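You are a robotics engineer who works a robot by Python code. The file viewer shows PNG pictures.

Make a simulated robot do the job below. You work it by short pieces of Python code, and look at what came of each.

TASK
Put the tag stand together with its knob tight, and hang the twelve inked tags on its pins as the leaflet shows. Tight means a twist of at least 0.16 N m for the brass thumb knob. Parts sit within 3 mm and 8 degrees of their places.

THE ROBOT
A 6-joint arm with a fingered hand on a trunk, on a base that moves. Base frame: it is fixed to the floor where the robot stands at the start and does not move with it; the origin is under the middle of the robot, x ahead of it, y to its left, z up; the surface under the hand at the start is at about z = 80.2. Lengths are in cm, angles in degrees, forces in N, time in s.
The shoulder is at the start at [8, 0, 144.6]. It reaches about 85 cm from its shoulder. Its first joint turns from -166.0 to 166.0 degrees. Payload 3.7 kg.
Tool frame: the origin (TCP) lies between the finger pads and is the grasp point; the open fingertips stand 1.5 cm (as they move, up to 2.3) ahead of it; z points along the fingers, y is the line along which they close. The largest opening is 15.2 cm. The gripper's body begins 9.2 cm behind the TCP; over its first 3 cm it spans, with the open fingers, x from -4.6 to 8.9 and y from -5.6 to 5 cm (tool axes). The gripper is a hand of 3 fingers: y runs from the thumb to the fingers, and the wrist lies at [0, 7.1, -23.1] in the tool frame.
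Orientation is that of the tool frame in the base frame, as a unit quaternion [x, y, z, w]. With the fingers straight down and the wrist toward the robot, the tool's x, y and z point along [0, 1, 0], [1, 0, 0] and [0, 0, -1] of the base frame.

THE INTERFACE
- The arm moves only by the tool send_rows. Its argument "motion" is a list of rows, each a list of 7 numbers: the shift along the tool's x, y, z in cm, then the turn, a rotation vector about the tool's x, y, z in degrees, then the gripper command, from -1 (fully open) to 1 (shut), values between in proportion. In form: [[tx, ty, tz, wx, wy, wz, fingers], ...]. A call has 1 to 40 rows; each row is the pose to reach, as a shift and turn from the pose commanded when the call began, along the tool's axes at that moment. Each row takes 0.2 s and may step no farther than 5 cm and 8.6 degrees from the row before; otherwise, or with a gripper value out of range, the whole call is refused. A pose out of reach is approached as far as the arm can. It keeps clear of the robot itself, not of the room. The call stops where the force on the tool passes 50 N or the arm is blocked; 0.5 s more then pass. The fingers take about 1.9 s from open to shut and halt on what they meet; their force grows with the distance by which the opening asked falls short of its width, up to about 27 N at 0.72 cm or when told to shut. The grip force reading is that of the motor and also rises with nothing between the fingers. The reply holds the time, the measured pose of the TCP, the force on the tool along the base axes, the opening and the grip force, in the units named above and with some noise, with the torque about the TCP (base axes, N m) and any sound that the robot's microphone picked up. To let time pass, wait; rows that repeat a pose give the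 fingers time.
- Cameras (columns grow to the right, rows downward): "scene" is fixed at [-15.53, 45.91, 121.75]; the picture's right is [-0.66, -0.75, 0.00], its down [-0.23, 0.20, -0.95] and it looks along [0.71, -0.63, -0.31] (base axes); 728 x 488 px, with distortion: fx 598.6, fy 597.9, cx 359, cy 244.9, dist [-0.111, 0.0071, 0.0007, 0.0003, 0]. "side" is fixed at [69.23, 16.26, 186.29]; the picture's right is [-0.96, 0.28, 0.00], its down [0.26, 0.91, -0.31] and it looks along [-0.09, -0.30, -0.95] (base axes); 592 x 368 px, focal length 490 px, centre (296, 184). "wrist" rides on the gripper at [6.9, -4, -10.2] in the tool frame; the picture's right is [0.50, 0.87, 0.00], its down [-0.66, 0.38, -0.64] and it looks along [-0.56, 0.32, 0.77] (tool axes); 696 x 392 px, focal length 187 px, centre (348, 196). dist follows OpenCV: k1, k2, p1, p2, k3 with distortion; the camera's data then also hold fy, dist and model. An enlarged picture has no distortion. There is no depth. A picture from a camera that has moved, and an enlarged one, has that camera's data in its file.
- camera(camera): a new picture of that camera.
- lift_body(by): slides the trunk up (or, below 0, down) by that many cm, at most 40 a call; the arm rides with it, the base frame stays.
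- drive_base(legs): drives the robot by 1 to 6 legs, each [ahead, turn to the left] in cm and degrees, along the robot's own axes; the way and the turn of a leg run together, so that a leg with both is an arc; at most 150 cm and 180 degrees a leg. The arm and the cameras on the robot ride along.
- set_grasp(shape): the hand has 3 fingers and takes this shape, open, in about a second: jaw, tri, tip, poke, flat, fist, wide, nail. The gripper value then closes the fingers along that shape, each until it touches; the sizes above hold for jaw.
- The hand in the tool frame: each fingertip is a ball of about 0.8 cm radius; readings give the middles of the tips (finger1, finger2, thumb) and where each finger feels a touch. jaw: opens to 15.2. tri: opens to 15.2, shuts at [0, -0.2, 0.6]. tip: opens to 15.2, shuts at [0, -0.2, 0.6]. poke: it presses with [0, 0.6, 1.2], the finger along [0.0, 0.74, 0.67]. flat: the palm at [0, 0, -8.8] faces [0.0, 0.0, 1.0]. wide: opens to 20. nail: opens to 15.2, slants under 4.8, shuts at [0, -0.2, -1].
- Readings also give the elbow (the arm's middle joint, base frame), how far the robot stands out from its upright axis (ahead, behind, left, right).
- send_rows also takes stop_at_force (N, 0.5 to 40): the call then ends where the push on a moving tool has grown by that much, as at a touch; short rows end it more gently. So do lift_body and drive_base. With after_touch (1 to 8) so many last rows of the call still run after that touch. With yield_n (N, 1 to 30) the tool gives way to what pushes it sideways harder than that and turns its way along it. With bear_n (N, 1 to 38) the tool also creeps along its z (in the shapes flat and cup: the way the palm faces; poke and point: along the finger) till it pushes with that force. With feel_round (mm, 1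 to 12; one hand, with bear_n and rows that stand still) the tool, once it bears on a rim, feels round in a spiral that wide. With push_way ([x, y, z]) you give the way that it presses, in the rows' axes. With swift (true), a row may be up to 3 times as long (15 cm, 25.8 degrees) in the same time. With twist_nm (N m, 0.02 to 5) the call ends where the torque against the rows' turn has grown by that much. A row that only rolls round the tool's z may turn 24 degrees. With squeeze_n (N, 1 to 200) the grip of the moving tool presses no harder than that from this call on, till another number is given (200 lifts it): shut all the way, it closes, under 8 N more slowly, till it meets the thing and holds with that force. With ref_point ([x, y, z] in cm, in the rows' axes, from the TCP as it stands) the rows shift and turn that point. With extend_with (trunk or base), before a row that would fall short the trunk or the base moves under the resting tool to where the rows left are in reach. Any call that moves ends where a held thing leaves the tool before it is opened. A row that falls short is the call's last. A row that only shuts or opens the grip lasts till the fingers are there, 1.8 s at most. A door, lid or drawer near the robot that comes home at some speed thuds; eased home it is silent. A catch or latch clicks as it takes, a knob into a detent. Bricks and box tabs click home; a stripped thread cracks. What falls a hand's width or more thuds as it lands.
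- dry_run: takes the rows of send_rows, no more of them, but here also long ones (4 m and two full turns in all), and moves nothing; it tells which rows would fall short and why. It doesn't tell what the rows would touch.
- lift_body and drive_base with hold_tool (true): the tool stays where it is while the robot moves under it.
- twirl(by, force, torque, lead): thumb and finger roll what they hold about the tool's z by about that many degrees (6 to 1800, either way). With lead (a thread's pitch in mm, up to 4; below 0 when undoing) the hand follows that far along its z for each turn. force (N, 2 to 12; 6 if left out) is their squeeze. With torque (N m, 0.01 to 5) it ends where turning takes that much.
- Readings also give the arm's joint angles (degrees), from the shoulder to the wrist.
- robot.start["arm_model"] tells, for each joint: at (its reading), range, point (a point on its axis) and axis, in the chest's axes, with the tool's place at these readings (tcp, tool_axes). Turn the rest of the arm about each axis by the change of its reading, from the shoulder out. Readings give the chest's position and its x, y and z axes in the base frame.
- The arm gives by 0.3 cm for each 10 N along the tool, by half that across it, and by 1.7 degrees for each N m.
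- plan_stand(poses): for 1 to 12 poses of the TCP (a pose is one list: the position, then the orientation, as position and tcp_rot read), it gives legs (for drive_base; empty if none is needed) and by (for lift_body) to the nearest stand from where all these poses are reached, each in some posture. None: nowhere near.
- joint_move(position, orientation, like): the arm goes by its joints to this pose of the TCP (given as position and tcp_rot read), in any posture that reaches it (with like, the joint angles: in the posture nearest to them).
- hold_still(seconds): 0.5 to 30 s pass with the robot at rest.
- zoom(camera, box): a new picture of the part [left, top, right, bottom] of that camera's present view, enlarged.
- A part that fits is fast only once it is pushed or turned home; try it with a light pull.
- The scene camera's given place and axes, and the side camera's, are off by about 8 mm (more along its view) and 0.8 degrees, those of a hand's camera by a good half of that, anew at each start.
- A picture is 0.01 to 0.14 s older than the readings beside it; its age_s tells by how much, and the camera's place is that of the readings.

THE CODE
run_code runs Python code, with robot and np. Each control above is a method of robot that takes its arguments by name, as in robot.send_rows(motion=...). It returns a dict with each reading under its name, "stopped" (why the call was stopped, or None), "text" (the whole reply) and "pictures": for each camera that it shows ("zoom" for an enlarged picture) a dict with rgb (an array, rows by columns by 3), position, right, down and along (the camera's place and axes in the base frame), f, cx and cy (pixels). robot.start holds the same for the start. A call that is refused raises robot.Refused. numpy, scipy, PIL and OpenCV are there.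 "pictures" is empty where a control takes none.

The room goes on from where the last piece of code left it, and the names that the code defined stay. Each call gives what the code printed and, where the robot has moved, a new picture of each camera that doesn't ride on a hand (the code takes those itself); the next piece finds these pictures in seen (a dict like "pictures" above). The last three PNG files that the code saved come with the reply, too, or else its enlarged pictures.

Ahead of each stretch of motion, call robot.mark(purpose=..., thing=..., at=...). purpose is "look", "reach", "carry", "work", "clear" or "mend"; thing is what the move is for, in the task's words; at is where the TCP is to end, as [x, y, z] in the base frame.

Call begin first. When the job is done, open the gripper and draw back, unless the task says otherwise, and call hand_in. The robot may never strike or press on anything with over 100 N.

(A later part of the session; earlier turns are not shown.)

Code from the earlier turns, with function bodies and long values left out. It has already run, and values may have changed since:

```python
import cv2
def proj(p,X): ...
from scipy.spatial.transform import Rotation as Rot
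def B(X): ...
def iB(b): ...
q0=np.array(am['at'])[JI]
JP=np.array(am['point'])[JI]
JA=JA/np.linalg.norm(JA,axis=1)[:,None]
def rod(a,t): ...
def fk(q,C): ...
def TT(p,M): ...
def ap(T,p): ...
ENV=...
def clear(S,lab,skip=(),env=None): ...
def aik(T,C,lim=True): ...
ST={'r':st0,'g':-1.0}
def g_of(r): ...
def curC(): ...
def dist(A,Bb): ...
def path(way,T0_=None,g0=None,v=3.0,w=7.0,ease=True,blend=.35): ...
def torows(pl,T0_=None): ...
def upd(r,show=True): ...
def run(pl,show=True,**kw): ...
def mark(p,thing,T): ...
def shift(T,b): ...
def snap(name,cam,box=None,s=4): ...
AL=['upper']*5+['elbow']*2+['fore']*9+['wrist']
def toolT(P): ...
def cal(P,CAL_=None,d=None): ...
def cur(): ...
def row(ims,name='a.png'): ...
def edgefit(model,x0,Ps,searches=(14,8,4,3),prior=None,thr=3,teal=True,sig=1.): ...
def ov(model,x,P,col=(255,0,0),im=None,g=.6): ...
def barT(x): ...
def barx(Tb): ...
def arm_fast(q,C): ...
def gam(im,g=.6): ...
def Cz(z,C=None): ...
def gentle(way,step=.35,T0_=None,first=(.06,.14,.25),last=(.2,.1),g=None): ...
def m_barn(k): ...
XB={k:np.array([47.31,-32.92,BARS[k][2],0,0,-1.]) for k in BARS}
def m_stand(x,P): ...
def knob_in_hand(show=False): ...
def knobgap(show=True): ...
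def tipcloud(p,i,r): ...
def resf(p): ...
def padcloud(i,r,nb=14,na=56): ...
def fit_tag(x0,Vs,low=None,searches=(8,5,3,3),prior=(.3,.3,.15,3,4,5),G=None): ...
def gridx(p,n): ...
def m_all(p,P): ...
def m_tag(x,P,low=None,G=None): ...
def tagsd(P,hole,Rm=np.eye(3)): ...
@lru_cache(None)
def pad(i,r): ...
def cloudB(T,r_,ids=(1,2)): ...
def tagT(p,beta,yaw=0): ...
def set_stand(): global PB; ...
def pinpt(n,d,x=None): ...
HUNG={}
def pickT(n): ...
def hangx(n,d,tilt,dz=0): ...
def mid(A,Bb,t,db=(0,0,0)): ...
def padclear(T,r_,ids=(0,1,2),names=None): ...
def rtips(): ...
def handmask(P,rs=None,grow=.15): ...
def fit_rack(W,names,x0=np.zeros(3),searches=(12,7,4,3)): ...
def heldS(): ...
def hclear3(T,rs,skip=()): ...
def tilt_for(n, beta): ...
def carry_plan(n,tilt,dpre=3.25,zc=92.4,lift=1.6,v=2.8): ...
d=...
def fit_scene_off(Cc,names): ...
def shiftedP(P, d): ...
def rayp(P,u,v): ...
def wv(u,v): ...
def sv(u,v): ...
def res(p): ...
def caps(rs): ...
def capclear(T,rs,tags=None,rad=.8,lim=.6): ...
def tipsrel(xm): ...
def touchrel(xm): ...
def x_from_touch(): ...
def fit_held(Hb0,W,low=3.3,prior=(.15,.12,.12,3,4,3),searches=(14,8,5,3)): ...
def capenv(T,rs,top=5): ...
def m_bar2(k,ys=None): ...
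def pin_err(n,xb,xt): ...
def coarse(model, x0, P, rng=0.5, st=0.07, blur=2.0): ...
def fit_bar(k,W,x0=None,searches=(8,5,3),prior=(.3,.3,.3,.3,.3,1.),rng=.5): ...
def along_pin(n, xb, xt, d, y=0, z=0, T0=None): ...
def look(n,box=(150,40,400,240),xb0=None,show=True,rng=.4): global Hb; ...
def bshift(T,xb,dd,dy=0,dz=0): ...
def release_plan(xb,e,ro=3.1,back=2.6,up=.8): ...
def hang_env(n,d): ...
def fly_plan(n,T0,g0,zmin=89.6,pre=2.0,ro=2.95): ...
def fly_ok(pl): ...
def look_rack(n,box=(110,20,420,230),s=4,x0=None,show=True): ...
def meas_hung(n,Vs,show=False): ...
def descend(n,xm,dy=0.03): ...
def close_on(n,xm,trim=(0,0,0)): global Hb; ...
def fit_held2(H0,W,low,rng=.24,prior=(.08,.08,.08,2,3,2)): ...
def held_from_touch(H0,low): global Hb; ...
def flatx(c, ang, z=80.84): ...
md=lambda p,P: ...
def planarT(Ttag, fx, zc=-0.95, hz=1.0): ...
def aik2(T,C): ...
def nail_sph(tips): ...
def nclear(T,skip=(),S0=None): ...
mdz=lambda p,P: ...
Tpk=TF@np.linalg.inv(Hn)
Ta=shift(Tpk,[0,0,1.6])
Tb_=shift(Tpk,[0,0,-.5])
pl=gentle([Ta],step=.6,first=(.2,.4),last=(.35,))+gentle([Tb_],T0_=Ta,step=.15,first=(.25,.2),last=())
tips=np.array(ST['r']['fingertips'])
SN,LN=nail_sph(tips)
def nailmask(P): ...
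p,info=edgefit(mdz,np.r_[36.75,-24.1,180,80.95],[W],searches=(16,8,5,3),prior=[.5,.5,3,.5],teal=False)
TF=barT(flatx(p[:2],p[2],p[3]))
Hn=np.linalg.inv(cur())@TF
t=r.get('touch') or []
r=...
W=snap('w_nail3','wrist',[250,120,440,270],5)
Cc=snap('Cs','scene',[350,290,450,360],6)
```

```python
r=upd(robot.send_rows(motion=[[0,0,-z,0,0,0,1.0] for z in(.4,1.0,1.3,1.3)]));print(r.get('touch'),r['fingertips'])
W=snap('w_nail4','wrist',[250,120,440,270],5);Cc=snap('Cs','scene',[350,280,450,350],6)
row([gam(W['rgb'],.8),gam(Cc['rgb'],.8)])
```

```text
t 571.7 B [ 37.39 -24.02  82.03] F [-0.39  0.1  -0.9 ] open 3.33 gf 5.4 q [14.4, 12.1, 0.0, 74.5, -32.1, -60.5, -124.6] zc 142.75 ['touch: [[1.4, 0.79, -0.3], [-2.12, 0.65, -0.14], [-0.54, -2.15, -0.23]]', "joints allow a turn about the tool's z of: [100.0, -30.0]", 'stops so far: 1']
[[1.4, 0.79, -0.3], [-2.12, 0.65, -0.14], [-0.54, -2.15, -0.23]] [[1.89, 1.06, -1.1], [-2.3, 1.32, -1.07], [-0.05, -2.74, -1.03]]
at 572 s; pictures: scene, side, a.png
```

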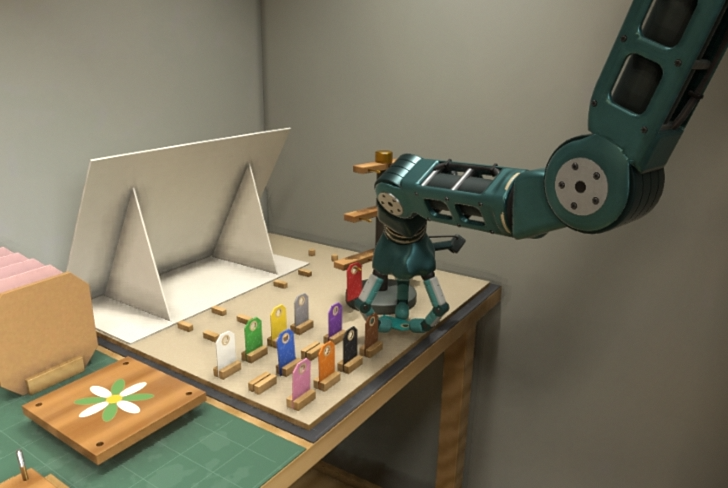

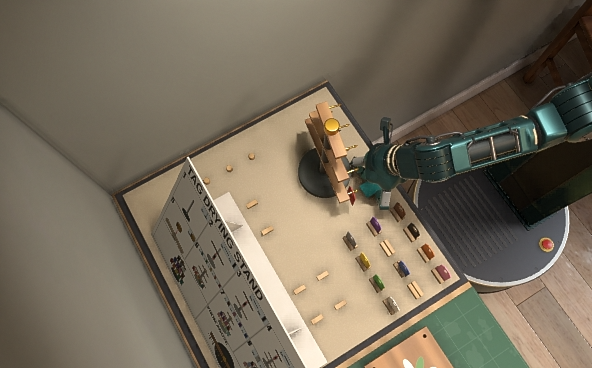

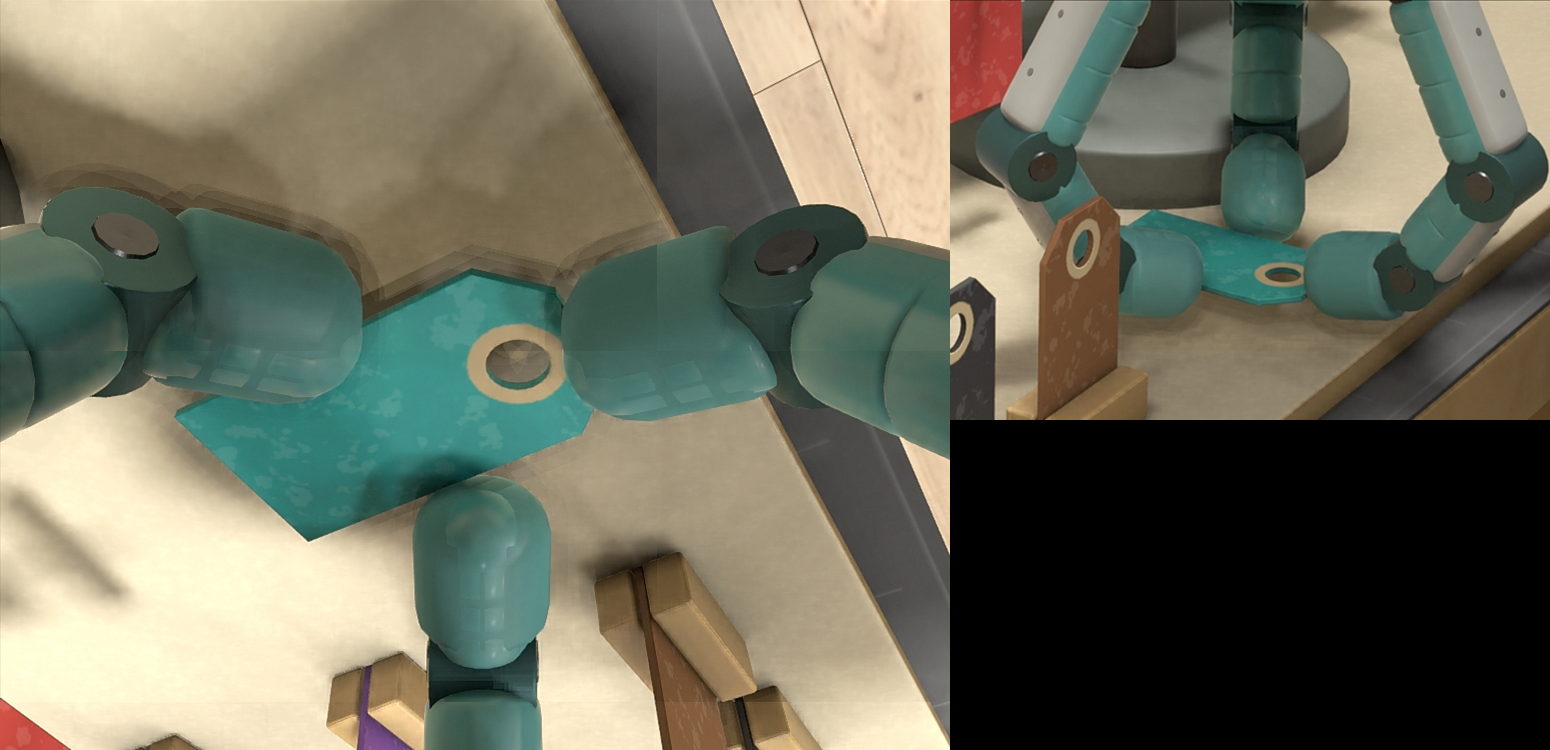

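```python
tips=np.array(ST['r']['fingertips']);SN,LN=nail_sph(tips);nailmask(W)
x0=barx(cur()@Hn@TT(np.array([-.15,0,-.2]),np.eye(3)));W['tc']=ap(np.linalg.inv(barT(x0)),cal(W)['position'])
x1,_=coarse(lambda x,P:m_tag(x,P),x0,W,.3,.04,blur=1.2)
xt,info=fit_tag(x1,[W],prior=(.2,.2,.2,3,3,3),searches=(8,5,3));Hb=np.linalg.inv(cur())@barT(xt);print(Hb,info)
print([ap(np.linalg.inv(Hb),np.array(t)) for t in ST['r']['touch']])
row([ov(lambda x,P:m_tag(x,P),xt,W,g=.8)])
def hangN(d,pitch,roll_,xb=None,dz=0):
    Tt=barT(XB['L'] if xb is None else xb)@TT(np.array([-1.095-d,-8.84,-.5+dz]),Rot.from_euler('xy',[roll_,pitch],degrees=True).as_matrix());return Tt@np.linalg.inv(Hb)
C=curC()
for zc in(142.7,136,130):
  for pitch in(8,12,16):
    for roll_ in(-25,-10,0):
        T2=hangN(1.1,pitch,roll_);qs=aik2(T2,Cz(zc))
        if qs:
            S,sc=arm_fast(qs[0],Cz(zc));print(zc,pitch,roll_,qs[0],nclear(T2)[:2],clear(S,AL)[:1],round(sc,1))
```

```text
[[ 0.01  0.5   0.87  0.44]
 [ 0.01 -0.87  0.5   0.33]
 [ 1.    0.   -0.02 -0.06]
 [ 0.    0.    0.    1.  ]] (73, 74, 0.48)
[array([-0.22,  0.08,  1.07]), array([-0.11, -1.56, -2.05]), array([-0.21,  1.65, -2.08])]
142.7 8 -25 [ 56.  24.  40.  57. -62. -54.] [(0.42, 'pL0', 'f19'), (1.13, 'barL', 'f19')] [(8.06, 'wall', 'wrist')] 11.4
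142.7 8 -10 [ 57.  34.  18.  68. -66. -59.] [(0.47, 'pL0', 'f19'), (1.14, 'pM0', 'f15')] [(6.52, 'wall', 'wrist')] 12.0
142.7 12 -25 [ 55.  23.  46.  51. -65. -46.] [(0.47, 'pL0', 'f19'), (0.9, 'pM0', 'f15')] [(7.89, 'wall', 'wrist')] 11.4
142.7 12 -10 [ 57.  28.  34.  60. -69. -45.] [(0.52, 'pL0', 'f19'), (0.76, 'pM0', 'f15')] [(6.42, 'wall', 'wrist')] 11.6
142.7 16 -25 [ 54.  23.  50.  46. -68. -40.] [(0.51, 'pL0', 'f19'), (0.53, 'pM0', 'f15')] [(7.61, 'wall', 'wrist')] 11.4
142.7 16 -10 [ 56.  26.  41.  55. -72. -37.] [(0.42, 'pM0', 'f15'), (0.56, 'pL0', 'f19')] [(6.59, 'wall', 'wrist')] 11.5
142.7 16 0 [ 57.  30.  32.  62. -74. -36.] [(0.59, 'pL0', 'f19'), (0.95, 'pL1', 'th8')] [(5.59, 'wall', 'wrist')] 11.7
136 8 -25 [ 56.  17.  67.  50. -74. -37.] [(0.42, 'pL0', 'f19'), (1.13, 'barL', 'f19')] [(8.12, 'wall', 'wrist')] 10.9
136 8 -10 [ 57.  20.  60.  59. -79. -32.] [(0.47, 'pL0', 'f19'), (1.14, 'pM0', 'f15')] [(6.79, 'wall', 'wrist')] 11.0
136 8 0 [ 58.  22.  55.  65. -81. -29.] [(0.5, 'pL0', 'f19'), (1.13, 'pL1', 'th8')] [(5.9, 'wall', 'wrist')] 11.1
136 12 -25 [ 55.  18.  70.  46. -78. -32.] [(0.47, 'pL0', 'f19'), (0.9, 'pM0', 'f15')] [(7.74, 'wall', 'wrist')] 11.0
136 12 -10 [ 57.  20.  64.  55. -81. -26.] [(0.52, 'pL0', 'f19'), (0.76, 'pM0', 'f15')] [(6.37, 'wall', 'wrist')] 11.0
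136 12 0 [ 57.  21.  59.  62. -83. -22.] [(0.55, 'pL0', 'f19'), (1.04, 'pL1', 'th8')] [(6.34, 'wall', 'wrist')] 11.1
136 16 -25 [ 54.  18.  72.  42. -81. -27.] [(0.51, 'pL0', 'f19'), (0.53, 'pM0', 'f15')] [(8.03, 'wall', 'wrist')] 11.0
136 16 -10 [ 56.  20.  67.  52. -84. -21.] [(0.42, 'pM0', 'f15'), (0.56, 'pL0', 'f19')] [(6.51, 'wall', 'wrist')] 11.1
136 16 0 [ 57.  21.  63.  58. -85. -16.] [(0.59, 'pL0', 'f19'), (0.95, 'pL1', 'th8')] [(5.92, 'wall', 'wrist')] 11.1
130 8 -25 [ 56.  16.  82.  48. -83. -26.] [(0.42, 'pL0', 'f19'), (1.13, 'barL', 'f19')] [(7.96, 'wall', 'wrist')] 10.8
130 8 -10 [ 57.  18.  77.  58. -86. -19.] [(0.47, 'pL0', 'f19'), (1.14, 'pM0', 'f15')] [(6.68, 'wall', 'wrist')] 10.9
130 8 0 [ 58.  19.  73.  64. -88. -15.] [(0.5, 'pL0', 'f19'), (1.13, 'pL1', 'th8')] [(5.93, 'wall', 'wrist')] 10.9
130 12 -25 [ 55.  17.  84.  45. -87. -22.] [(0.47, 'pL0', 'f19'), (0.9, 'pM0', 'f15')] [(7.92, 'wall', 'wrist')] 10.9
130 12 -10 [ 57.  18.  79.  54. -89. -14.] [(0.52, 'pL0', 'f19'), (0.76, 'pM0', 'f15')] [(6.66, 'wall', 'wrist')] 10.9
130 12 0 [ 57.  19.  76.  61. -90.  -9.] [(0.55, 'pL0', 'f19'), (1.04, 'pL1', 'th8')] [(6.22, 'wall', 'wrist')] 11.0
130 16 -25 [ 54.  18.  85.  42. -91. -18.] [(0.51, 'pL0', 'f19'), (0.53, 'pM0', 'f15')] [(7.93, 'wall', 'wrist')] 11.0
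130 16 -10 [ 56.  19.  81.  51. -92. -10.] [(0.42, 'pM0', 'f15'), (0.56, 'pL0', 'f19')] [(6.6, 'wall', 'wrist')] 11.0
130 16 0 [ 57.  20.  78.  58. -93.  -5.] [(0.59, 'pL0', 'f19'), (0.95, 'pL1', 'th8')] [(5.74, 'wall', 'wrist')] 11.0
at 572 s; pictures: a.png
```

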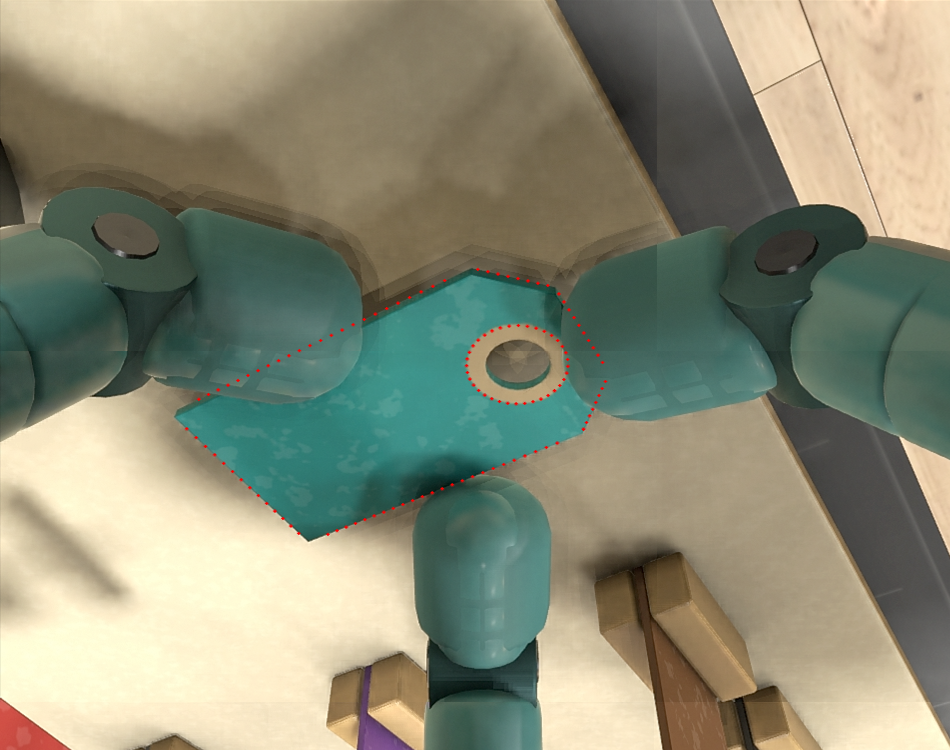

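```python
def ncheck(pl,skip=(),held=True,C=None):
    C=curC() if C is None else C;worst={};qs=[];bad=[]
    for i,(T,g) in enumerate(pl):
        res_=nclear(T,skip)[:3];q=aik(T,C)
        if q is None:bad.append(i)
        else:S,sc=arm_fast(q,C);res_+=clear(S,AL)[:2]+[(round(sc,1),'column','arm')];qs.append(q)
        if held:S=heldS();S[:,:3]=ap(T,S[:,:3]);res_+=clear(S,['held']*len(S),skip)[:2]
        for d,n_,l in res_:
            k=(n_,l[:2] if l[-1].isdigit() else l)
            if k not in worst or d<worst[k][0]:worst[k]=(d,i)
    o=sorted([(v[0],k[0],k[1],v[1]) for k,v in worst.items()])[:7];qs=np.array(qs)
    print(len(pl),'unreach',bad,o,'\n q',qs.min(0).round(),qs.max(0).round(),'step',np.abs(np.diff(qs,axis=0)).max(0).round());return o,bad
C=curC();T0=cur();PIT,ROL=12,-15
Ta=shift(T0,[-.6,-.6,5.5]);Tp1=hangN(5.6,PIT,ROL,dz=.4);Tp2=hangN(3.3,PIT,ROL)
qa=aik(Ta,C);qb=aik(Tp1,C);print(qa.round(),qb.round())
way=[(shift(T0,[-.1,0,2.5]),None),(Ta,None)]
pa=B(Ta[:3,3]);pb=B(Tp1[:3,3])
for s in np.linspace(0,1,9)[1:]:
    Tq=fk(qa+(qb-qa)*s,C)[0];p_=pa+(pb-pa)*s+np.array([-.6,0,1.5])*np.sin(np.pi*s);way.append((TT(iB(p_),Tq[:3,:3]),None))
way[-1]=(Tp1,None);way.append((Tp2,None))
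pl=path(way,v=1.6,w=6);pl+=[pl[-1]]
o,bad=ncheck(pl)
for T,g in pl[::3]:print(B(T[:3,3]).round(1),B(T[:3,2]).round(2),aik(T,C).round())
d=robot.dry_run(motion=torows(pl[:40]));print(d['text'])
```

```text
[  15.   11.   89.  -29.  -71. -133.] [ 61.  18.  54.  54. -76. -42.]
76 unreach [9, 10] [(0.64, 'pL0', 'held', 74), (0.72, 'spP', 'cam', 25), (0.85, 'pM1', 'cam', 16), (0.96, 'pM2', 'cam', 21), (1.06, 'pL0', 'f1', 74), (1.24, 'pM0', 'cam', 29), (1.29, 'pL3', 'th', 10)] 
 q [  14.    4.   42.  -32.  -98. -170.] [ 63.  25.  95. 141. -13. 168.] step [  6.   2.   4.  21.   5. 335.]
[ 37.3 -24.   82.9] [ 0. -0. -1.] [  14.   12.   77.  -32.  -62. -126.]
[ 36.8 -24.6  87.2] [ 0. -0. -1.] [  16.   10.   88.  -28.  -70. -133.]
[ 36.7 -24.9  87.7] [ 0.05  0.01 -1.  ] [  20.    7.   93.  -15.  -61. -154.]
Traceback (most recent call last):
  File "code229", line 23, in <module>
    for T,g in pl[::3]:print(B(T[:3,3]).round(1),B(T[:3,2]).round(2),aik(T,C).round())
                                                                     ^^^^^^^^^^^^^^
AttributeError: 'NoneType' object has no attribute 'round'
at 572 s; pictures: none, as the robot has not moved
```

```python
from scipy.optimize import minimize
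def qpath(z,N=25):
    s=np.linspace(0,1,N)[:,None];return qa+(qb-qa)*s+z[:6]*np.sin(np.pi*s)+z[6:12]*np.sin(2*np.pi*s)
keys=[k for k in ENV if k in('table','wall','spP','base','red','brown','purple','post') or k[:2] in('pL','pM','pS') or k[:3]=='bar']
E2={k:ENV[k] for k in keys}
HS=heldS()[[0,4,20,24,25,26]];SA=np.vstack([SN,HS]);LA_=LN+['held']*len(HS)
def costz(z,show=False):
    Q=qpath(z,17);c=0;Ts=[fk(q,C)[0] for q in Q];P=np.array([B(T[:3,3]) for T in Ts]);mn=[]
    for T in Ts[1:-1]:
        S=SA.copy();S[:,:3]=ap(T,S[:,:3]);cl=clear(S,LA_,env=E2);mn.append(cl[0]);c+=sum(max(0,2.2-d)**2 for d,_,_ in cl[:4])*6
    c+=(np.maximum(0,35.6-P[:,0])**2).sum()*2+(np.maximum(0,P[:,2]-92)**2).sum()*.5
    c+=(np.diff(P,axis=0)**2).sum()*.5+sum(dist(a,b)[1]**2 for a,b in zip(Ts,Ts[1:]))*.004+(np.maximum(0,Q[:,4]+25)**2).sum()*.1
    if show:
        for q,p_,T in zip(Q,P,Ts):print(q.round(),p_.round(1),B(T[:3,2]).round(2))
        print(sorted(mn)[:4])
    return c
import time;t0=time.time();print(costz(np.zeros(12),True))
s=minimize(costz,np.zeros(12),method='L-BFGS-B',options=dict(maxiter=30,eps=.3));print(s.x.round(1),s.fun,time.time()-t0);costz(s.x,True)
```

```text
[  15.   11.   89.  -29.  -71. -133.] [ 48.  -30.6 222. ] [ 0.  0. -1.]
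[  18.   11.   87.  -24.  -71. -127.] [ 40.3 -47.7 219.2] [ 0.05  0.12 -0.99]
[  21.   11.   84.  -18.  -71. -121.] [ 30.9 -63.2 214.3] [ 0.12  0.23 -0.96]
[  24.   12.   82.  -13.  -72. -116.] [ 20.  -76.6 207.5] [ 0.2   0.33 -0.92]
[  27.   12.   80.   -8.  -72. -110.] [  7.8 -87.5 199.1] [ 0.28  0.41 -0.87]
[  30.   13.   78.   -3.  -72. -104.] [ -5.3 -95.5 189.5] [ 0.37  0.46 -0.81]
[ 33.  13.  76.   2. -73. -99.] [ -18.9 -100.4  178.9] [ 0.47  0.49 -0.73]
[ 35.  14.  73.   8. -73. -93.] [ -32.4 -102.   167.9] [ 0.56  0.5  -0.66]
[ 38.  14.  71.  13. -73. -87.] [ -45.6 -100.4  156.8] [ 0.65  0.49 -0.58]
[ 41.  14.  69.  18. -74. -82.] [-57.8 -95.7 146.2] [ 0.74  0.45 -0.51]
[ 44.  15.  67.  23. -74. -76.] [-68.6 -88.2 136.3] [ 0.81  0.39 -0.44]
[ 47.  15.  65.  28. -74. -70.] [-77.8 -78.4 127.4] [ 0.87  0.31 -0.38]
[ 50.  16.  62.  34. -74. -65.] [-85.  -66.7 120. ] [ 0.92  0.23 -0.32]
[ 53.  16.  60.  39. -75. -59.] [-90.1 -53.7 114.2] [ 0.95  0.13 -0.28]
[ 55.  17.  58.  44. -75. -53.] [-93.  -39.9 110.1] [ 0.97  0.02 -0.25]
[ 58.  17.  56.  49. -75. -48.] [-93.9 -26.1 107.8] [ 0.97 -0.08 -0.23]
[ 61.  18.  54.  54. -76. -42.] [-92.8 -12.8 107.2] [ 0.96 -0.18 -0.22]
[(-11.35, 'wall', 'body'), (-10.88, 'wall', 'f28'), (-10.29, 'wall', 'cam'), (-5.25, 'wall', 'neck')]
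318877.01075209386
[-153.7  -44.6  -67.9   56.8  -55.3   -4.2  109.7  -12.1    2.7  -62.2    4.3   32.1] 76226.70346330818 24.778204679489136
[  15.   11.   89.  -29.  -71. -133.] [ 48.  -30.6 222. ] [ 0.  0. -1.]
[  30.   -2.   74.  -36.  -80. -116.] [ 67.5 -64.4 190.7] [-0.38  0.22 -0.9 ]
[  40.  -14.   60.  -41.  -90. -100.] [ 67.2 -86.8 152.5] [-0.59  0.49 -0.64]
[ 40. -24.  47. -39. -98. -88.] [ 63.3 -91.7 113.4] [-0.71  0.64 -0.3 ]
[  28.  -31.   35.  -30. -107.  -81.] [ 59.  -84.4  76.8] [-0.78  0.62  0.06]
[   3.  -36.   24.  -13. -114.  -78.] [ 50.9 -79.   50. ] [-0.78  0.5   0.37]
[ -32.  -37.   15.   11. -121.  -80.] [ 52.7 -88.6  43.4] [-0.76  0.42  0.49]
[ -73.  -35.    8.   40. -126.  -85.] [ 81.2 -94.6  57. ] [-0.84  0.36  0.4 ]
[-115.  -31.    3.   70. -129.  -92.] [115.2 -74.3  70.9] [-0.95  0.2   0.25]
[-152.  -25.    1.   97. -129.  -98.] [128.8 -42.3  66. ] [-0.97  0.03  0.23]
[-176.  -18.    2.  120. -128. -103.] [121.4 -22.9  46.4] [-0.94 -0.06  0.35]
[-182.  -11.    6.  133. -124. -104.] [103.5 -27.3  27.1] [-0.88 -0.    0.48]
[-169.   -4.   12.  136. -118. -100.] [ 79.5 -47.2  15.4] [-0.8   0.19  0.58]
[-134.    3.   20.  128. -109.  -91.] [ 50.8 -62.5  11.5] [-0.66  0.44  0.61]
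[-81.   8.  30. 110. -99. -78.] [ 29.7 -74.6  21.1] [-0.4   0.75  0.52]
[-14.  13.  42.  84. -88. -61.] [-23.4 -95.7  57.5] [0.36 0.91 0.19]
[ 61.  18.  54.  54. -76. -42.] [-92.8 -12.8 107.2] [ 0.96 -0.18 -0.22]
[(-11.28, 'wall', 'palm'), (-10.89, 'wall', 'palm'), (-5.41, 'wall', 'f24'), (-4.7, 'wall', 'neck')]
at 572 s; pictures: none, as the robot has not moved
```

```python
print(B(fk(aik(cur(),C),C)[0][:3,3]),B(cur()[:3,3]))
```

```text
[ 48.63 -30.05 216.46] [ 37.32 -24.03  82.06]
at 572 s; pictures: none, as the robot has not moved
```

```python
TREF=np.linalg.inv(fk(aik(cur(),C),C)[1][-1])@cur();print(TREF[:3,3],robot.start['arm_model']['tcp'])
def fk(q,C):
    T=C.copy();Ts=[]
    for i in range(6):
        Rm=rod(JA[i],np.radians(q[i]-q0[i]));E=np.eye(4);E[:3,:3]=Rm;E[:3,3]=JP[i]-Rm@JP[i]
        T=T@E;Ts.append(T)
    return T@TREF,Ts
print(dist(fk(qb,C)[0],Tp1))
t0=time.time();print(costz(np.zeros(12),True))
s=minimize(costz,np.zeros(12),method='BFGS',options=dict(maxiter=40,eps=.05));print(s.x.round(1),s.fun,time.time()-t0);costz(s.x,True)
```

```text
[ 53.35  -6.44 -52.31] [53.35, -6.44, -52.31]
(np.float64(0.017337104459869707), np.float64(0.007884876434261955))
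[  15.   11.   89.  -29.  -71. -133.] [ 36.7 -24.6  87.6] [ 0. -0. -1.]
[  18.   11.   87.  -24.  -71. -127.] [ 36.9 -23.9  86.4] [ 0.05  0.12 -0.99]
[  21.   11.   84.  -18.  -71. -121.] [ 37.2 -23.3  85.5] [ 0.12  0.23 -0.97]
[  24.   12.   82.  -13.  -72. -116.] [ 37.7 -22.8  85. ] [ 0.19  0.33 -0.92]
[  27.   12.   80.   -8.  -72. -110.] [ 38.2 -22.6  84.7] [ 0.28  0.4  -0.87]
[  30.   13.   78.   -3.  -72. -104.] [ 38.8 -22.6  84.7] [ 0.37  0.46 -0.81]
[ 33.  13.  76.   2. -73. -99.] [ 39.4 -22.9  84.9] [ 0.47  0.49 -0.74]
[ 35.  14.  73.   8. -73. -93.] [ 40.  -23.5  85.3] [ 0.56  0.5  -0.66]
[ 38.  14.  71.  13. -73. -87.] [ 40.5 -24.4  85.8] [ 0.65  0.49 -0.58]
[ 41.  14.  69.  18. -74. -82.] [ 41.  -25.7  86.4] [ 0.73  0.45 -0.51]
[ 44.  15.  67.  23. -74. -76.] [ 41.3 -27.2  87. ] [ 0.81  0.39 -0.44]
[ 47.  15.  65.  28. -74. -70.] [ 41.4 -29.   87.6] [ 0.87  0.32 -0.38]
[ 50.  16.  62.  34. -74. -65.] [ 41.2 -31.1  88.1] [ 0.92  0.23 -0.32]
[ 53.  16.  60.  39. -75. -59.] [ 40.9 -33.2  88.6] [ 0.95  0.13 -0.28]
[ 55.  17.  58.  44. -75. -53.] [ 40.2 -35.5  89. ] [ 0.97  0.03 -0.25]
[ 58.  17.  56.  49. -75. -48.] [ 39.3 -37.9  89.3] [ 0.97 -0.08 -0.23]
[ 61.  18.  54.  54. -76. -42.] [ 38.2 -40.2  89.5] [ 0.96 -0.18 -0.22]
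[(-0.25, 'pL2', 'f27'), (-0.15, 'pL3', 'f27'), (-0.13, 'pL1', 'f27'), (-0.09, 'pL2', 'f28')]
358.52666465398954
[ 11.3   0.3   4.5   0.6  -5.   -6.4   1.1   8.7 -10.7   3.6  -5.3  -6.4] 17.655893919836917 22.776716709136963
[  15.   11.   89.  -29.  -71. -133.] [ 36.7 -24.6  87.6] [ 0. -0. -1.]
[  21.   14.   83.  -22.  -74. -131.] [ 36.6 -25.6  86.8] [-0.01  0.15 -0.99]
[  26.   18.   79.  -16.  -77. -128.] [ 36.4 -26.6  86.6] [ 0.02  0.29 -0.96]
[  31.   20.   75.  -10.  -79. -125.] [ 36.3 -27.5  86.8] [ 0.08  0.4  -0.91]
[  36.   21.   73.   -4.  -81. -121.] [ 36.3 -28.3  87.1] [ 0.17  0.49 -0.86]
[  40.   21.   72.    1.  -81. -116.] [ 36.3 -29.2  87.4] [ 0.29  0.53 -0.8 ]
[  44.   20.   72.    5.  -81. -109.] [ 36.3 -30.   87.6] [ 0.43  0.53 -0.73]
[  47.   17.   74.   10.  -80. -102.] [ 36.3 -30.8  87.8] [ 0.56  0.49 -0.66]
[ 50.  14.  76.  13. -78. -94.] [ 36.3 -31.6  88. ] [ 0.69  0.42 -0.59]
[ 52.  11.  78.  17. -77. -86.] [ 36.3 -32.3  88.2] [ 0.79  0.33 -0.52]
[ 54.   9.  79.  21. -75. -77.] [ 36.2 -33.1  88.5] [ 0.87  0.23 -0.44]
[ 55.   8.  78.  25. -74. -70.] [ 36.2 -33.9  88.8] [ 0.92  0.13 -0.38]
[ 57.   7.  76.  30. -73. -63.] [ 36.3 -34.9  88.9] [ 0.95  0.04 -0.32]
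[ 58.   8.  73.  36. -73. -57.] [ 36.5 -36.   88.9] [ 0.96 -0.03 -0.28]
[ 59.  11.  67.  42. -73. -51.] [ 37.  -37.3  88.9] [ 0.96 -0.09 -0.25]
[ 60.  14.  61.  48. -74. -47.] [ 37.6 -38.7  89.1] [ 0.96 -0.14 -0.23]
[ 61.  18.  54.  54. -76. -42.] [ 38.2 -40.2  89.5] [ 0.96 -0.18 -0.22]
[(2.08, 'pM2', 'f24'), (2.25, 'pM1', 'f24'), (2.32, 'table', 'th4'), (2.4, 'table', 'th5')]
at 572 s; pictures: none, as the robot has not moved
```

```python
Tc_=cur();Q=qpath(s.x,13)
way=[(shift(Tc_,[-.15,-.1,2.5]),None),(shift(Ta,[0,0,-.6]),None)]+[(fk(q,C)[0],None) for q in Q[1:-1]]+[(Tp1,None),(Tp2,None)]
pl=path(way,v=1.7,w=6.5);pl+=[pl[-1]]
o,bad=ncheck(pl)
d=robot.dry_run(motion=torows(pl[:40]));print(d['text'])
if not bad and o[0][0]>.5 and len(pl)<=40:
    mark('carry','teal tag',hangN(1.15,PIT,ROL))
    r=run(pl);print(r.get('touch'),r['fingertips'],dist(cur(),Tp2))
    W=snap('w_full','wrist');xe=barx(cur()@Hb);W['tc']=ap(np.linalg.inv(barT(xe)),cal(W)['position'])
    im=ov(lambda x,P:m_tag(x,P),xe,W,col=(255,255,0),g=.8);im=ov(m_barn('L'),XB['L'],W,im=im,col=(0,0,255))
    row([cv2.resize(im,None,fx=2,fy=2)])
```

```text
35 unreach [] [(0.64, 'pL0', 'held', 33), (1.06, 'pL0', 'f1', 33), (1.58, 'brown', 'f2', 0), (1.75, 'pL2', 'th', 1), (2.02, 'table', 'held', 0), (2.07, 'pM2', 'f2', 11), (2.14, 'table', 'th', 0)] 
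 q [  14.    8.   46.  -31.  -81. -132.] [ 61.  22.  86.  56. -62. -42.] step [3. 2. 5. 4. 3. 4.]
every row is in reach
fingertips at the last pose, as now bent (base frame): [[49.2, -28.1, 91.4], [48.9, -31.2, 88.6], [48.3, -26.8, 87.5]]
t 578.9 B [ 40.56 -40.85  89.06] F [-0.28 -0.65  0.  ] open 3.19 gf 4.4 q [58.4, 22.0, 0.0, 45.8, 55.5, -71.6, -43.6] zc 142.75 ['touch: [[1.31, 0.85, -0.17], [-2.12, 0.54, -0.26], [-0.47, -2.17, -0.18]]', "joints allow a turn about the tool's z of: [20.0, -100.0]", 'stops so far: 1']
[[1.31, 0.85, -0.17], [-2.12, 0.54, -0.26], [-0.47, -2.17, -0.18]] [[1.76, 1.01, -1.06], [-2.3, 1.32, -1.07], [-0.05, -2.74, -1.03]] (np.float64(0.08758673638460135), np.float64(0.2744787386504735))
at 579 s; pictures: scene, side, a.png
```

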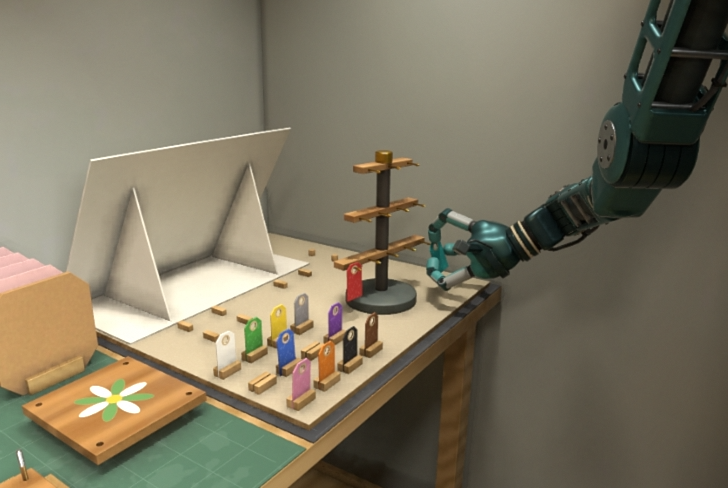

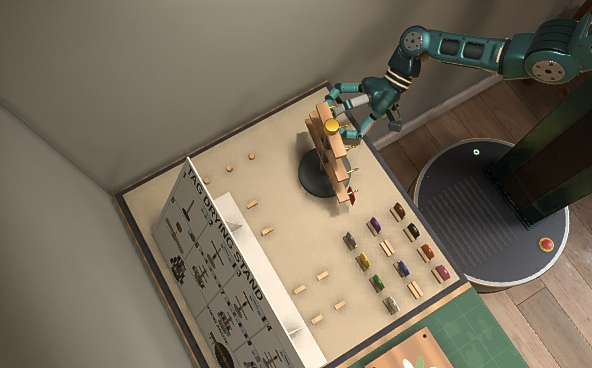

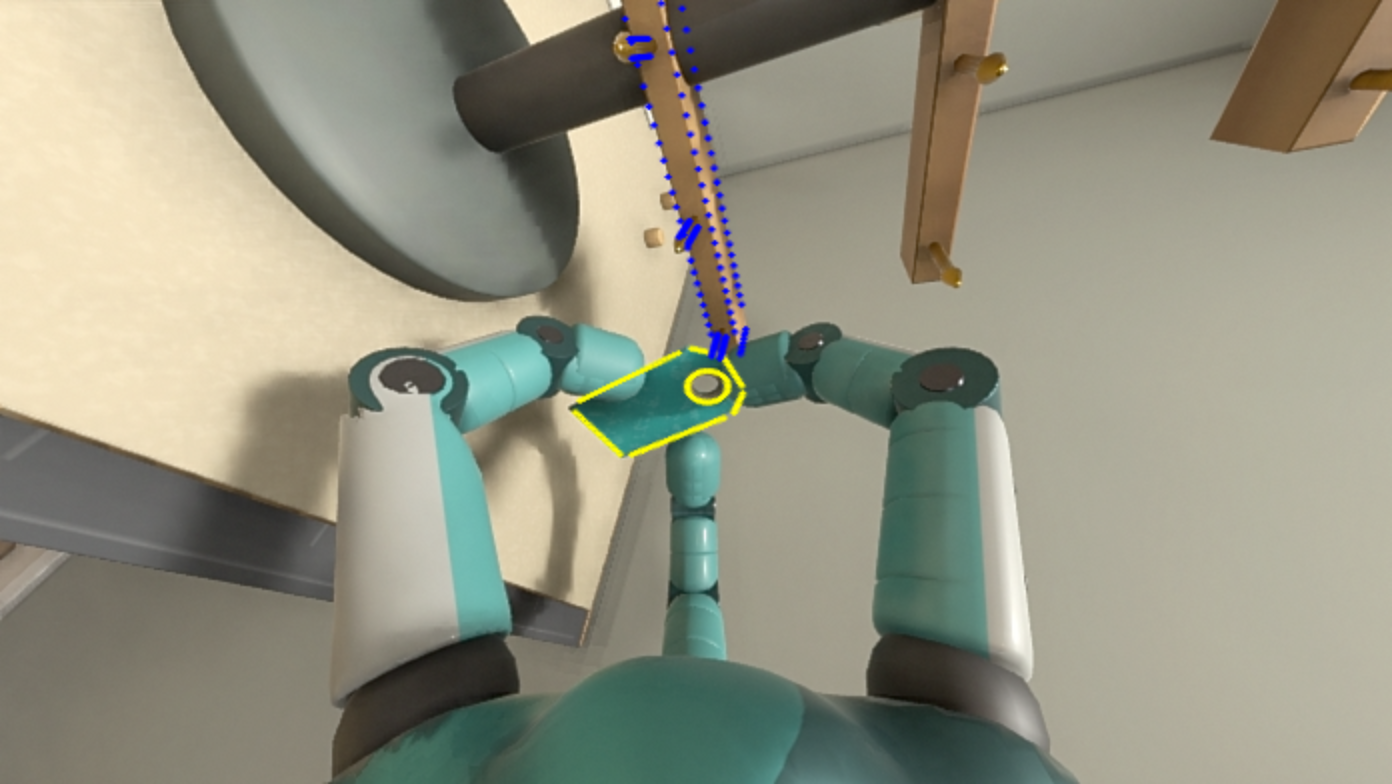

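```python
def lookN(n,xb0=None):
    global Hb,SN,LN
    SN,LN=nail_sph(np.array(ST['r']['fingertips']))
    W=snap('w_last','wrist',[275,0,400,240],5);nailmask(W);T=toolT(W)
    x0=barx(T@Hb);W['tc']=ap(np.linalg.inv(barT(x0)),cal(W)['position'])
    xt,i2=fit_tag(x0,[W],prior=(.1,.1,.1,2,2,2),searches=(8,5,3));Hb=np.linalg.inv(T)@barT(xt)
    M=W['hm'];poly=np.vstack([proj(cal(W),c) for c in m_tag(xt,W)[:-1]]);cv2.fillConvexPoly(M,cv2.convexHull(np.int32(poly)),1)
    xb,i1,mm=fit_bar('L',W,xb0,rng=.4)
    e=pin_err(n,xb,xt);print('bar',xb-XB['L'],i1,'tag',i2,Hb[:3,3],'\n d,y,z',e)
    Cc=snap('Cs','scene',[385,205,465,295],6)
    row([ov(lambda x,P:m_tag(x,P),xt,W,col=(255,255,0),im=ov(mm,xb,W,g=.7,col=(0,0,255))),cv2.resize(gam(Cc['rgb'],.7),None,fx=1.8,fy=1.8)],'a.png')
    return xb,xt,e
xb,xt,e=lookN('teal')
```

```text
bar [-0.01  0.02  0.02  0.   -0.05  0.59] (218, 223, 0.43) tag (72, 74, 0.32) [ 0.39  0.28 -0.02] 
 d,y,z [ 3.28 -0.01 -0.11]
at 579 s; pictures: a.png
```

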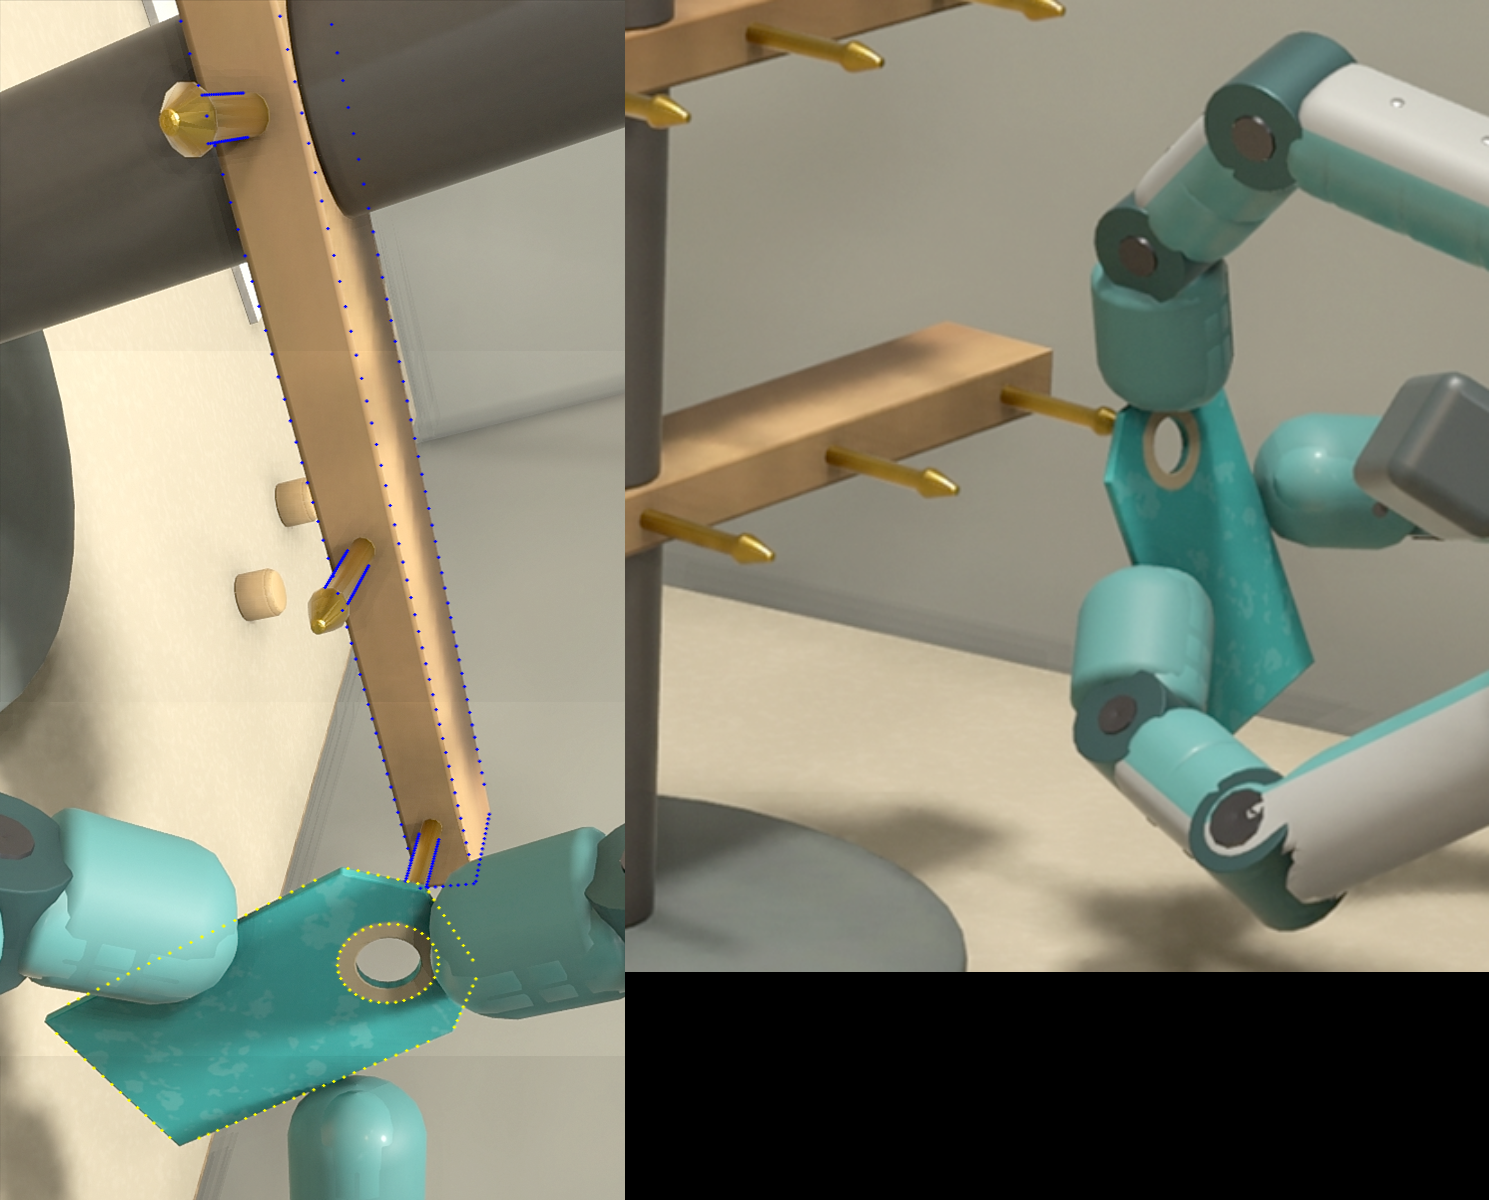

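```python
pl=gentle([along_pin('teal',xb,xt,2.85,0,0),along_pin('teal',xb,xt,2.4,0,0)],step=.24,first=(.1,.18),last=(.15,.08,.0001))
r=run(pl);print(r.get('touch'))
xb,xt,e=lookN('teal',xb)
if np.hypot(e[1],e[2])<.17:
    pl=gentle([along_pin('teal',xb,xt,1.55,e[1]*.4,e[2]*.4),along_pin('teal',xb,xt,1.12,e[1]*.4,-.15)],step=.26,first=(.12,.2),last=(.15,.08,.0001))
    r=run(pl,stop_at_force=3);print(r.get('touch'),r['fingertips'])
    xb,xt,e=lookN('teal',xb)
```

```text
t 580.4 B [ 41.58 -40.89  89.28] F [ 0.4  -0.42 -0.6 ] open 3.3 gf 5.1 q [57.3, 23.0, 0.0, 44.4, 55.7, -70.6, -43.3] zc 142.75 ['touch: [[1.37, 0.79, -0.39], [-2.1, 0.55, -0.2], [-0.5, -2.25, -0.23]]', "joints allow a turn about the tool's z of: [20.0, -100.0]", 'stops so far: 1']
[[1.37, 0.79, -0.39], [-2.1, 0.55, -0.2], [-0.5, -2.25, -0.23]]
bar [ 0.1  -0.12  0.07  0.1  -0.1   0.42] (188, 190, 0.4) tag (68, 73, 0.32) [ 0.37  0.29 -0.11] 
 d,y,z [2.49 0.13 0.04]
t 582.7 B [ 42.77 -41.16  89.  ] F [0.76 0.52 0.  ] open 3.31 gf 5.4 q [55.9, 26.6, 0.0, 37.3, 57.2, -67.6, -45.7] zc 142.75 ['touch: [[1.27, 0.74, -0.31], [-2.05, 0.58, -0.33], [-0.61, -2.22, -0.17]]', "joints allow a turn about the tool's z of: [10.0, -100.0]", 'stops so far: 1']
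[[1.27, 0.74, -0.31], [-2.05, 0.58, -0.33], [-0.61, -2.22, -0.17]] [[1.87, 0.98, -1.0], [-2.3, 1.32, -1.07], [-0.05, -2.74, -1.03]]
bar [ 0.09 -0.02 -0.09  0.08 -0.07  0.55] (166, 168, 0.38) tag (69, 71, 0.37) [ 0.39  0.28 -0.07] 
 d,y,z [ 1.05  0.05 -0.23]
at 583 s; pictures: scene, side, a.png
```

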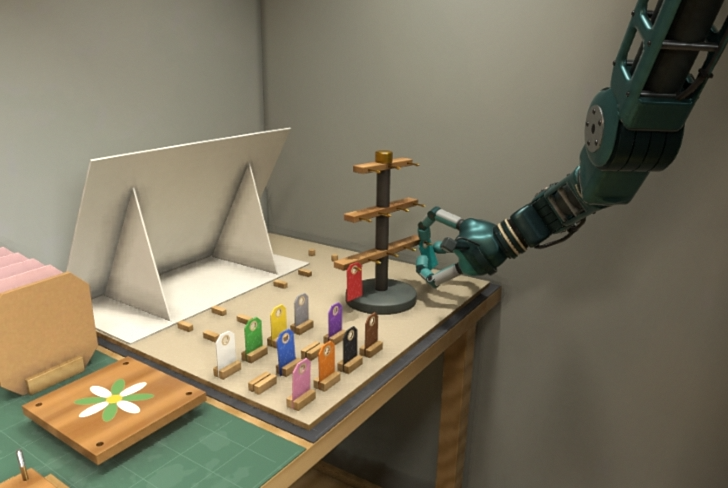

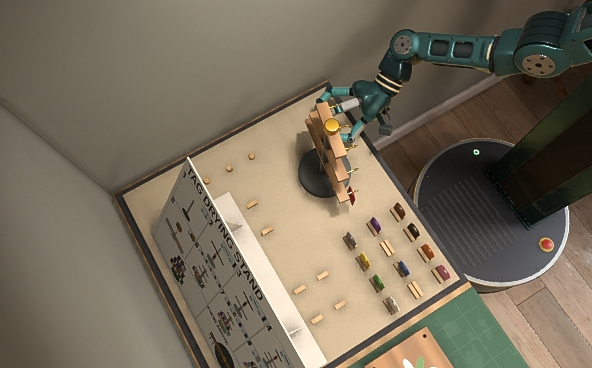

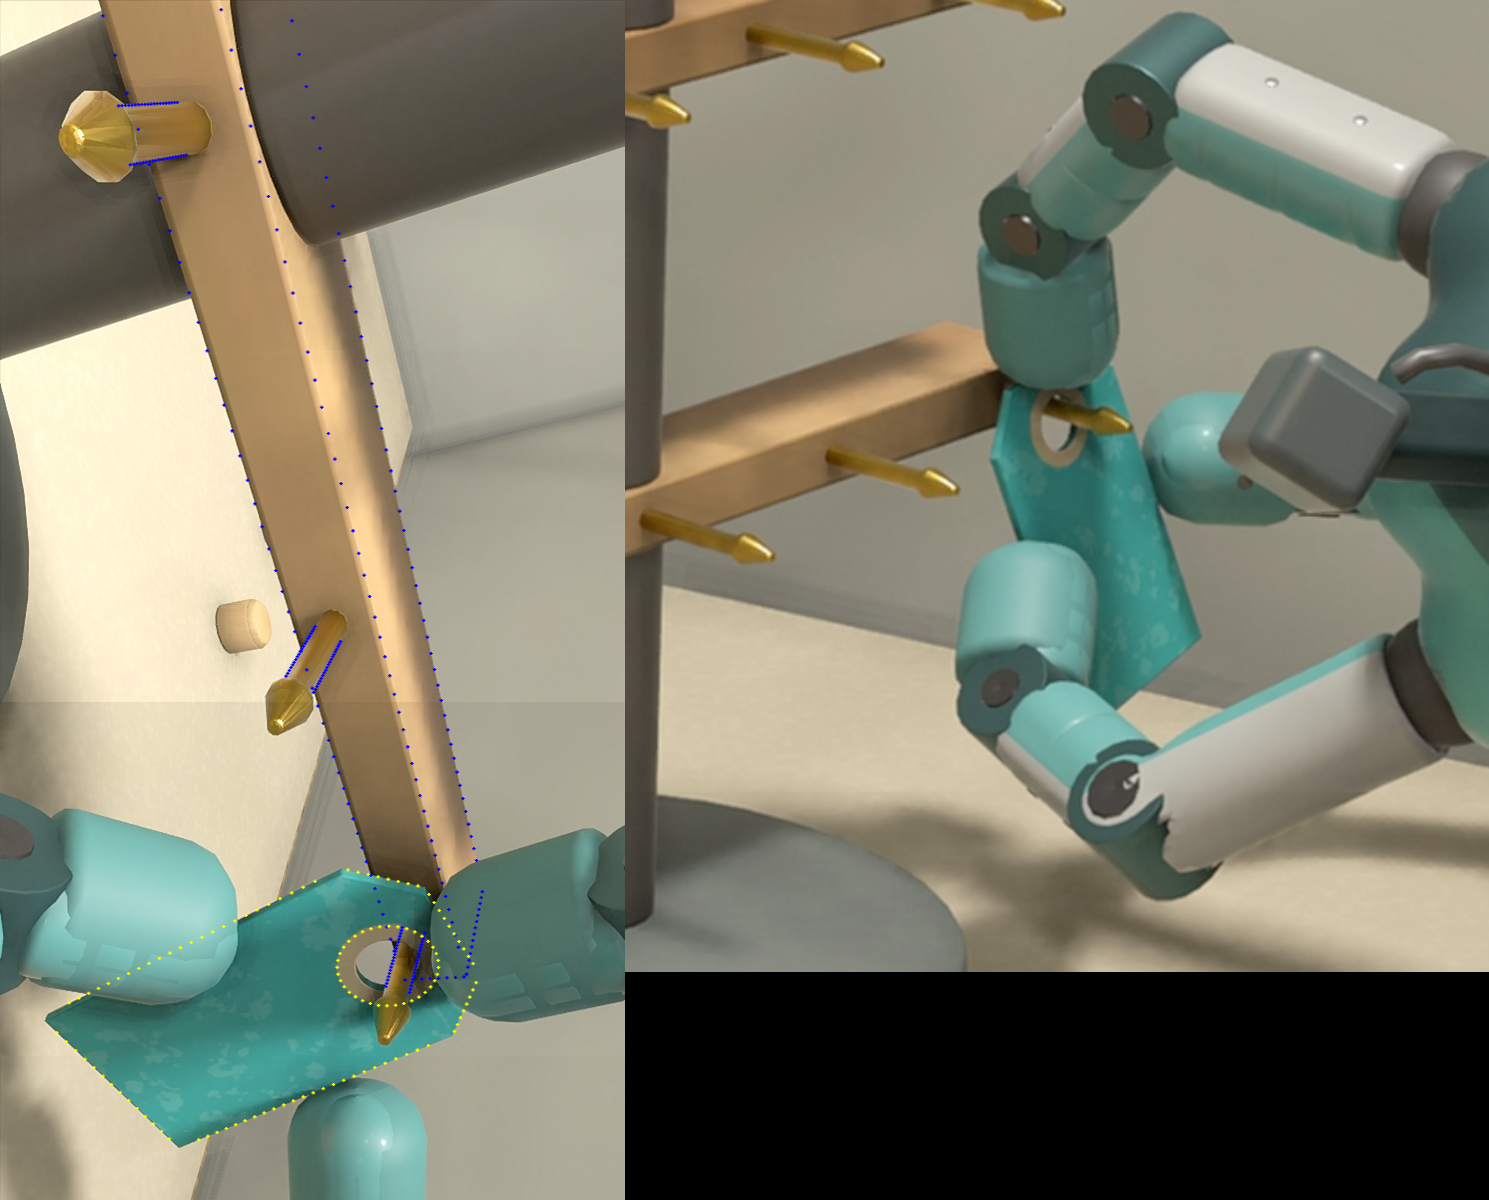

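```python
Tc_=cur();g=g_of(3.05)
pl=[(Tc_,g),(Tc_,g),(bshift(Tc_,xb,.1),g),(bshift(Tc_,xb,.5),g),(bshift(Tc_,xb,1.3),g),(bshift(Tc_,xb,2.5,0,.1),g),(bshift(Tc_,xb,3.8,.1,.2),g),(bshift(Tc_,xb,4.5,.2,.3),g)]
mark('clear','teal tag',pl[-1][0]);r=run(pl);print(r.get('touch'),r['fingertips'])
W=snap('w_last','wrist',[275,0,400,240],4);Cc=snap('Cs','scene',[330,215,450,305],6);Ss=snap('Ss','side',[285,95,370,210],6)
row([gam(W['rgb'],.7),gam(Cc['rgb'],.7)])
HUNG['teal']=1.0
p,md=meas_hung('teal',[Cc]);p2,md2=meas_hung('red',[Cc])
```

```text
t 585.3 B [ 38.41 -40.14  89.36] F [-0.31  0.39  0.9 ] open 4.72 gf 0.1 q [60.7, 17.4, 0.0, 53.9, 54.0, -75.4, -41.8] zc 142.75 ["joints allow a turn about the tool's z of: [30.0, -110.0]", 'stops so far: 1']
None [[2.68, 1.5, -0.99], [-2.6, 1.53, -0.98], [0.01, -3.17, -1.0]]
teal d,y,z,roll,tilt,yaw [ 0.87  0.   -0.37 -4.    0.14  3.43] (114, 116, 0.32)
red d,y,z,roll,tilt,yaw [ 1.05  0.   -0.3  -1.34  0.05 -0.23] (111, 111, 0.39)
at 585 s; pictures: scene, side, a.png
```

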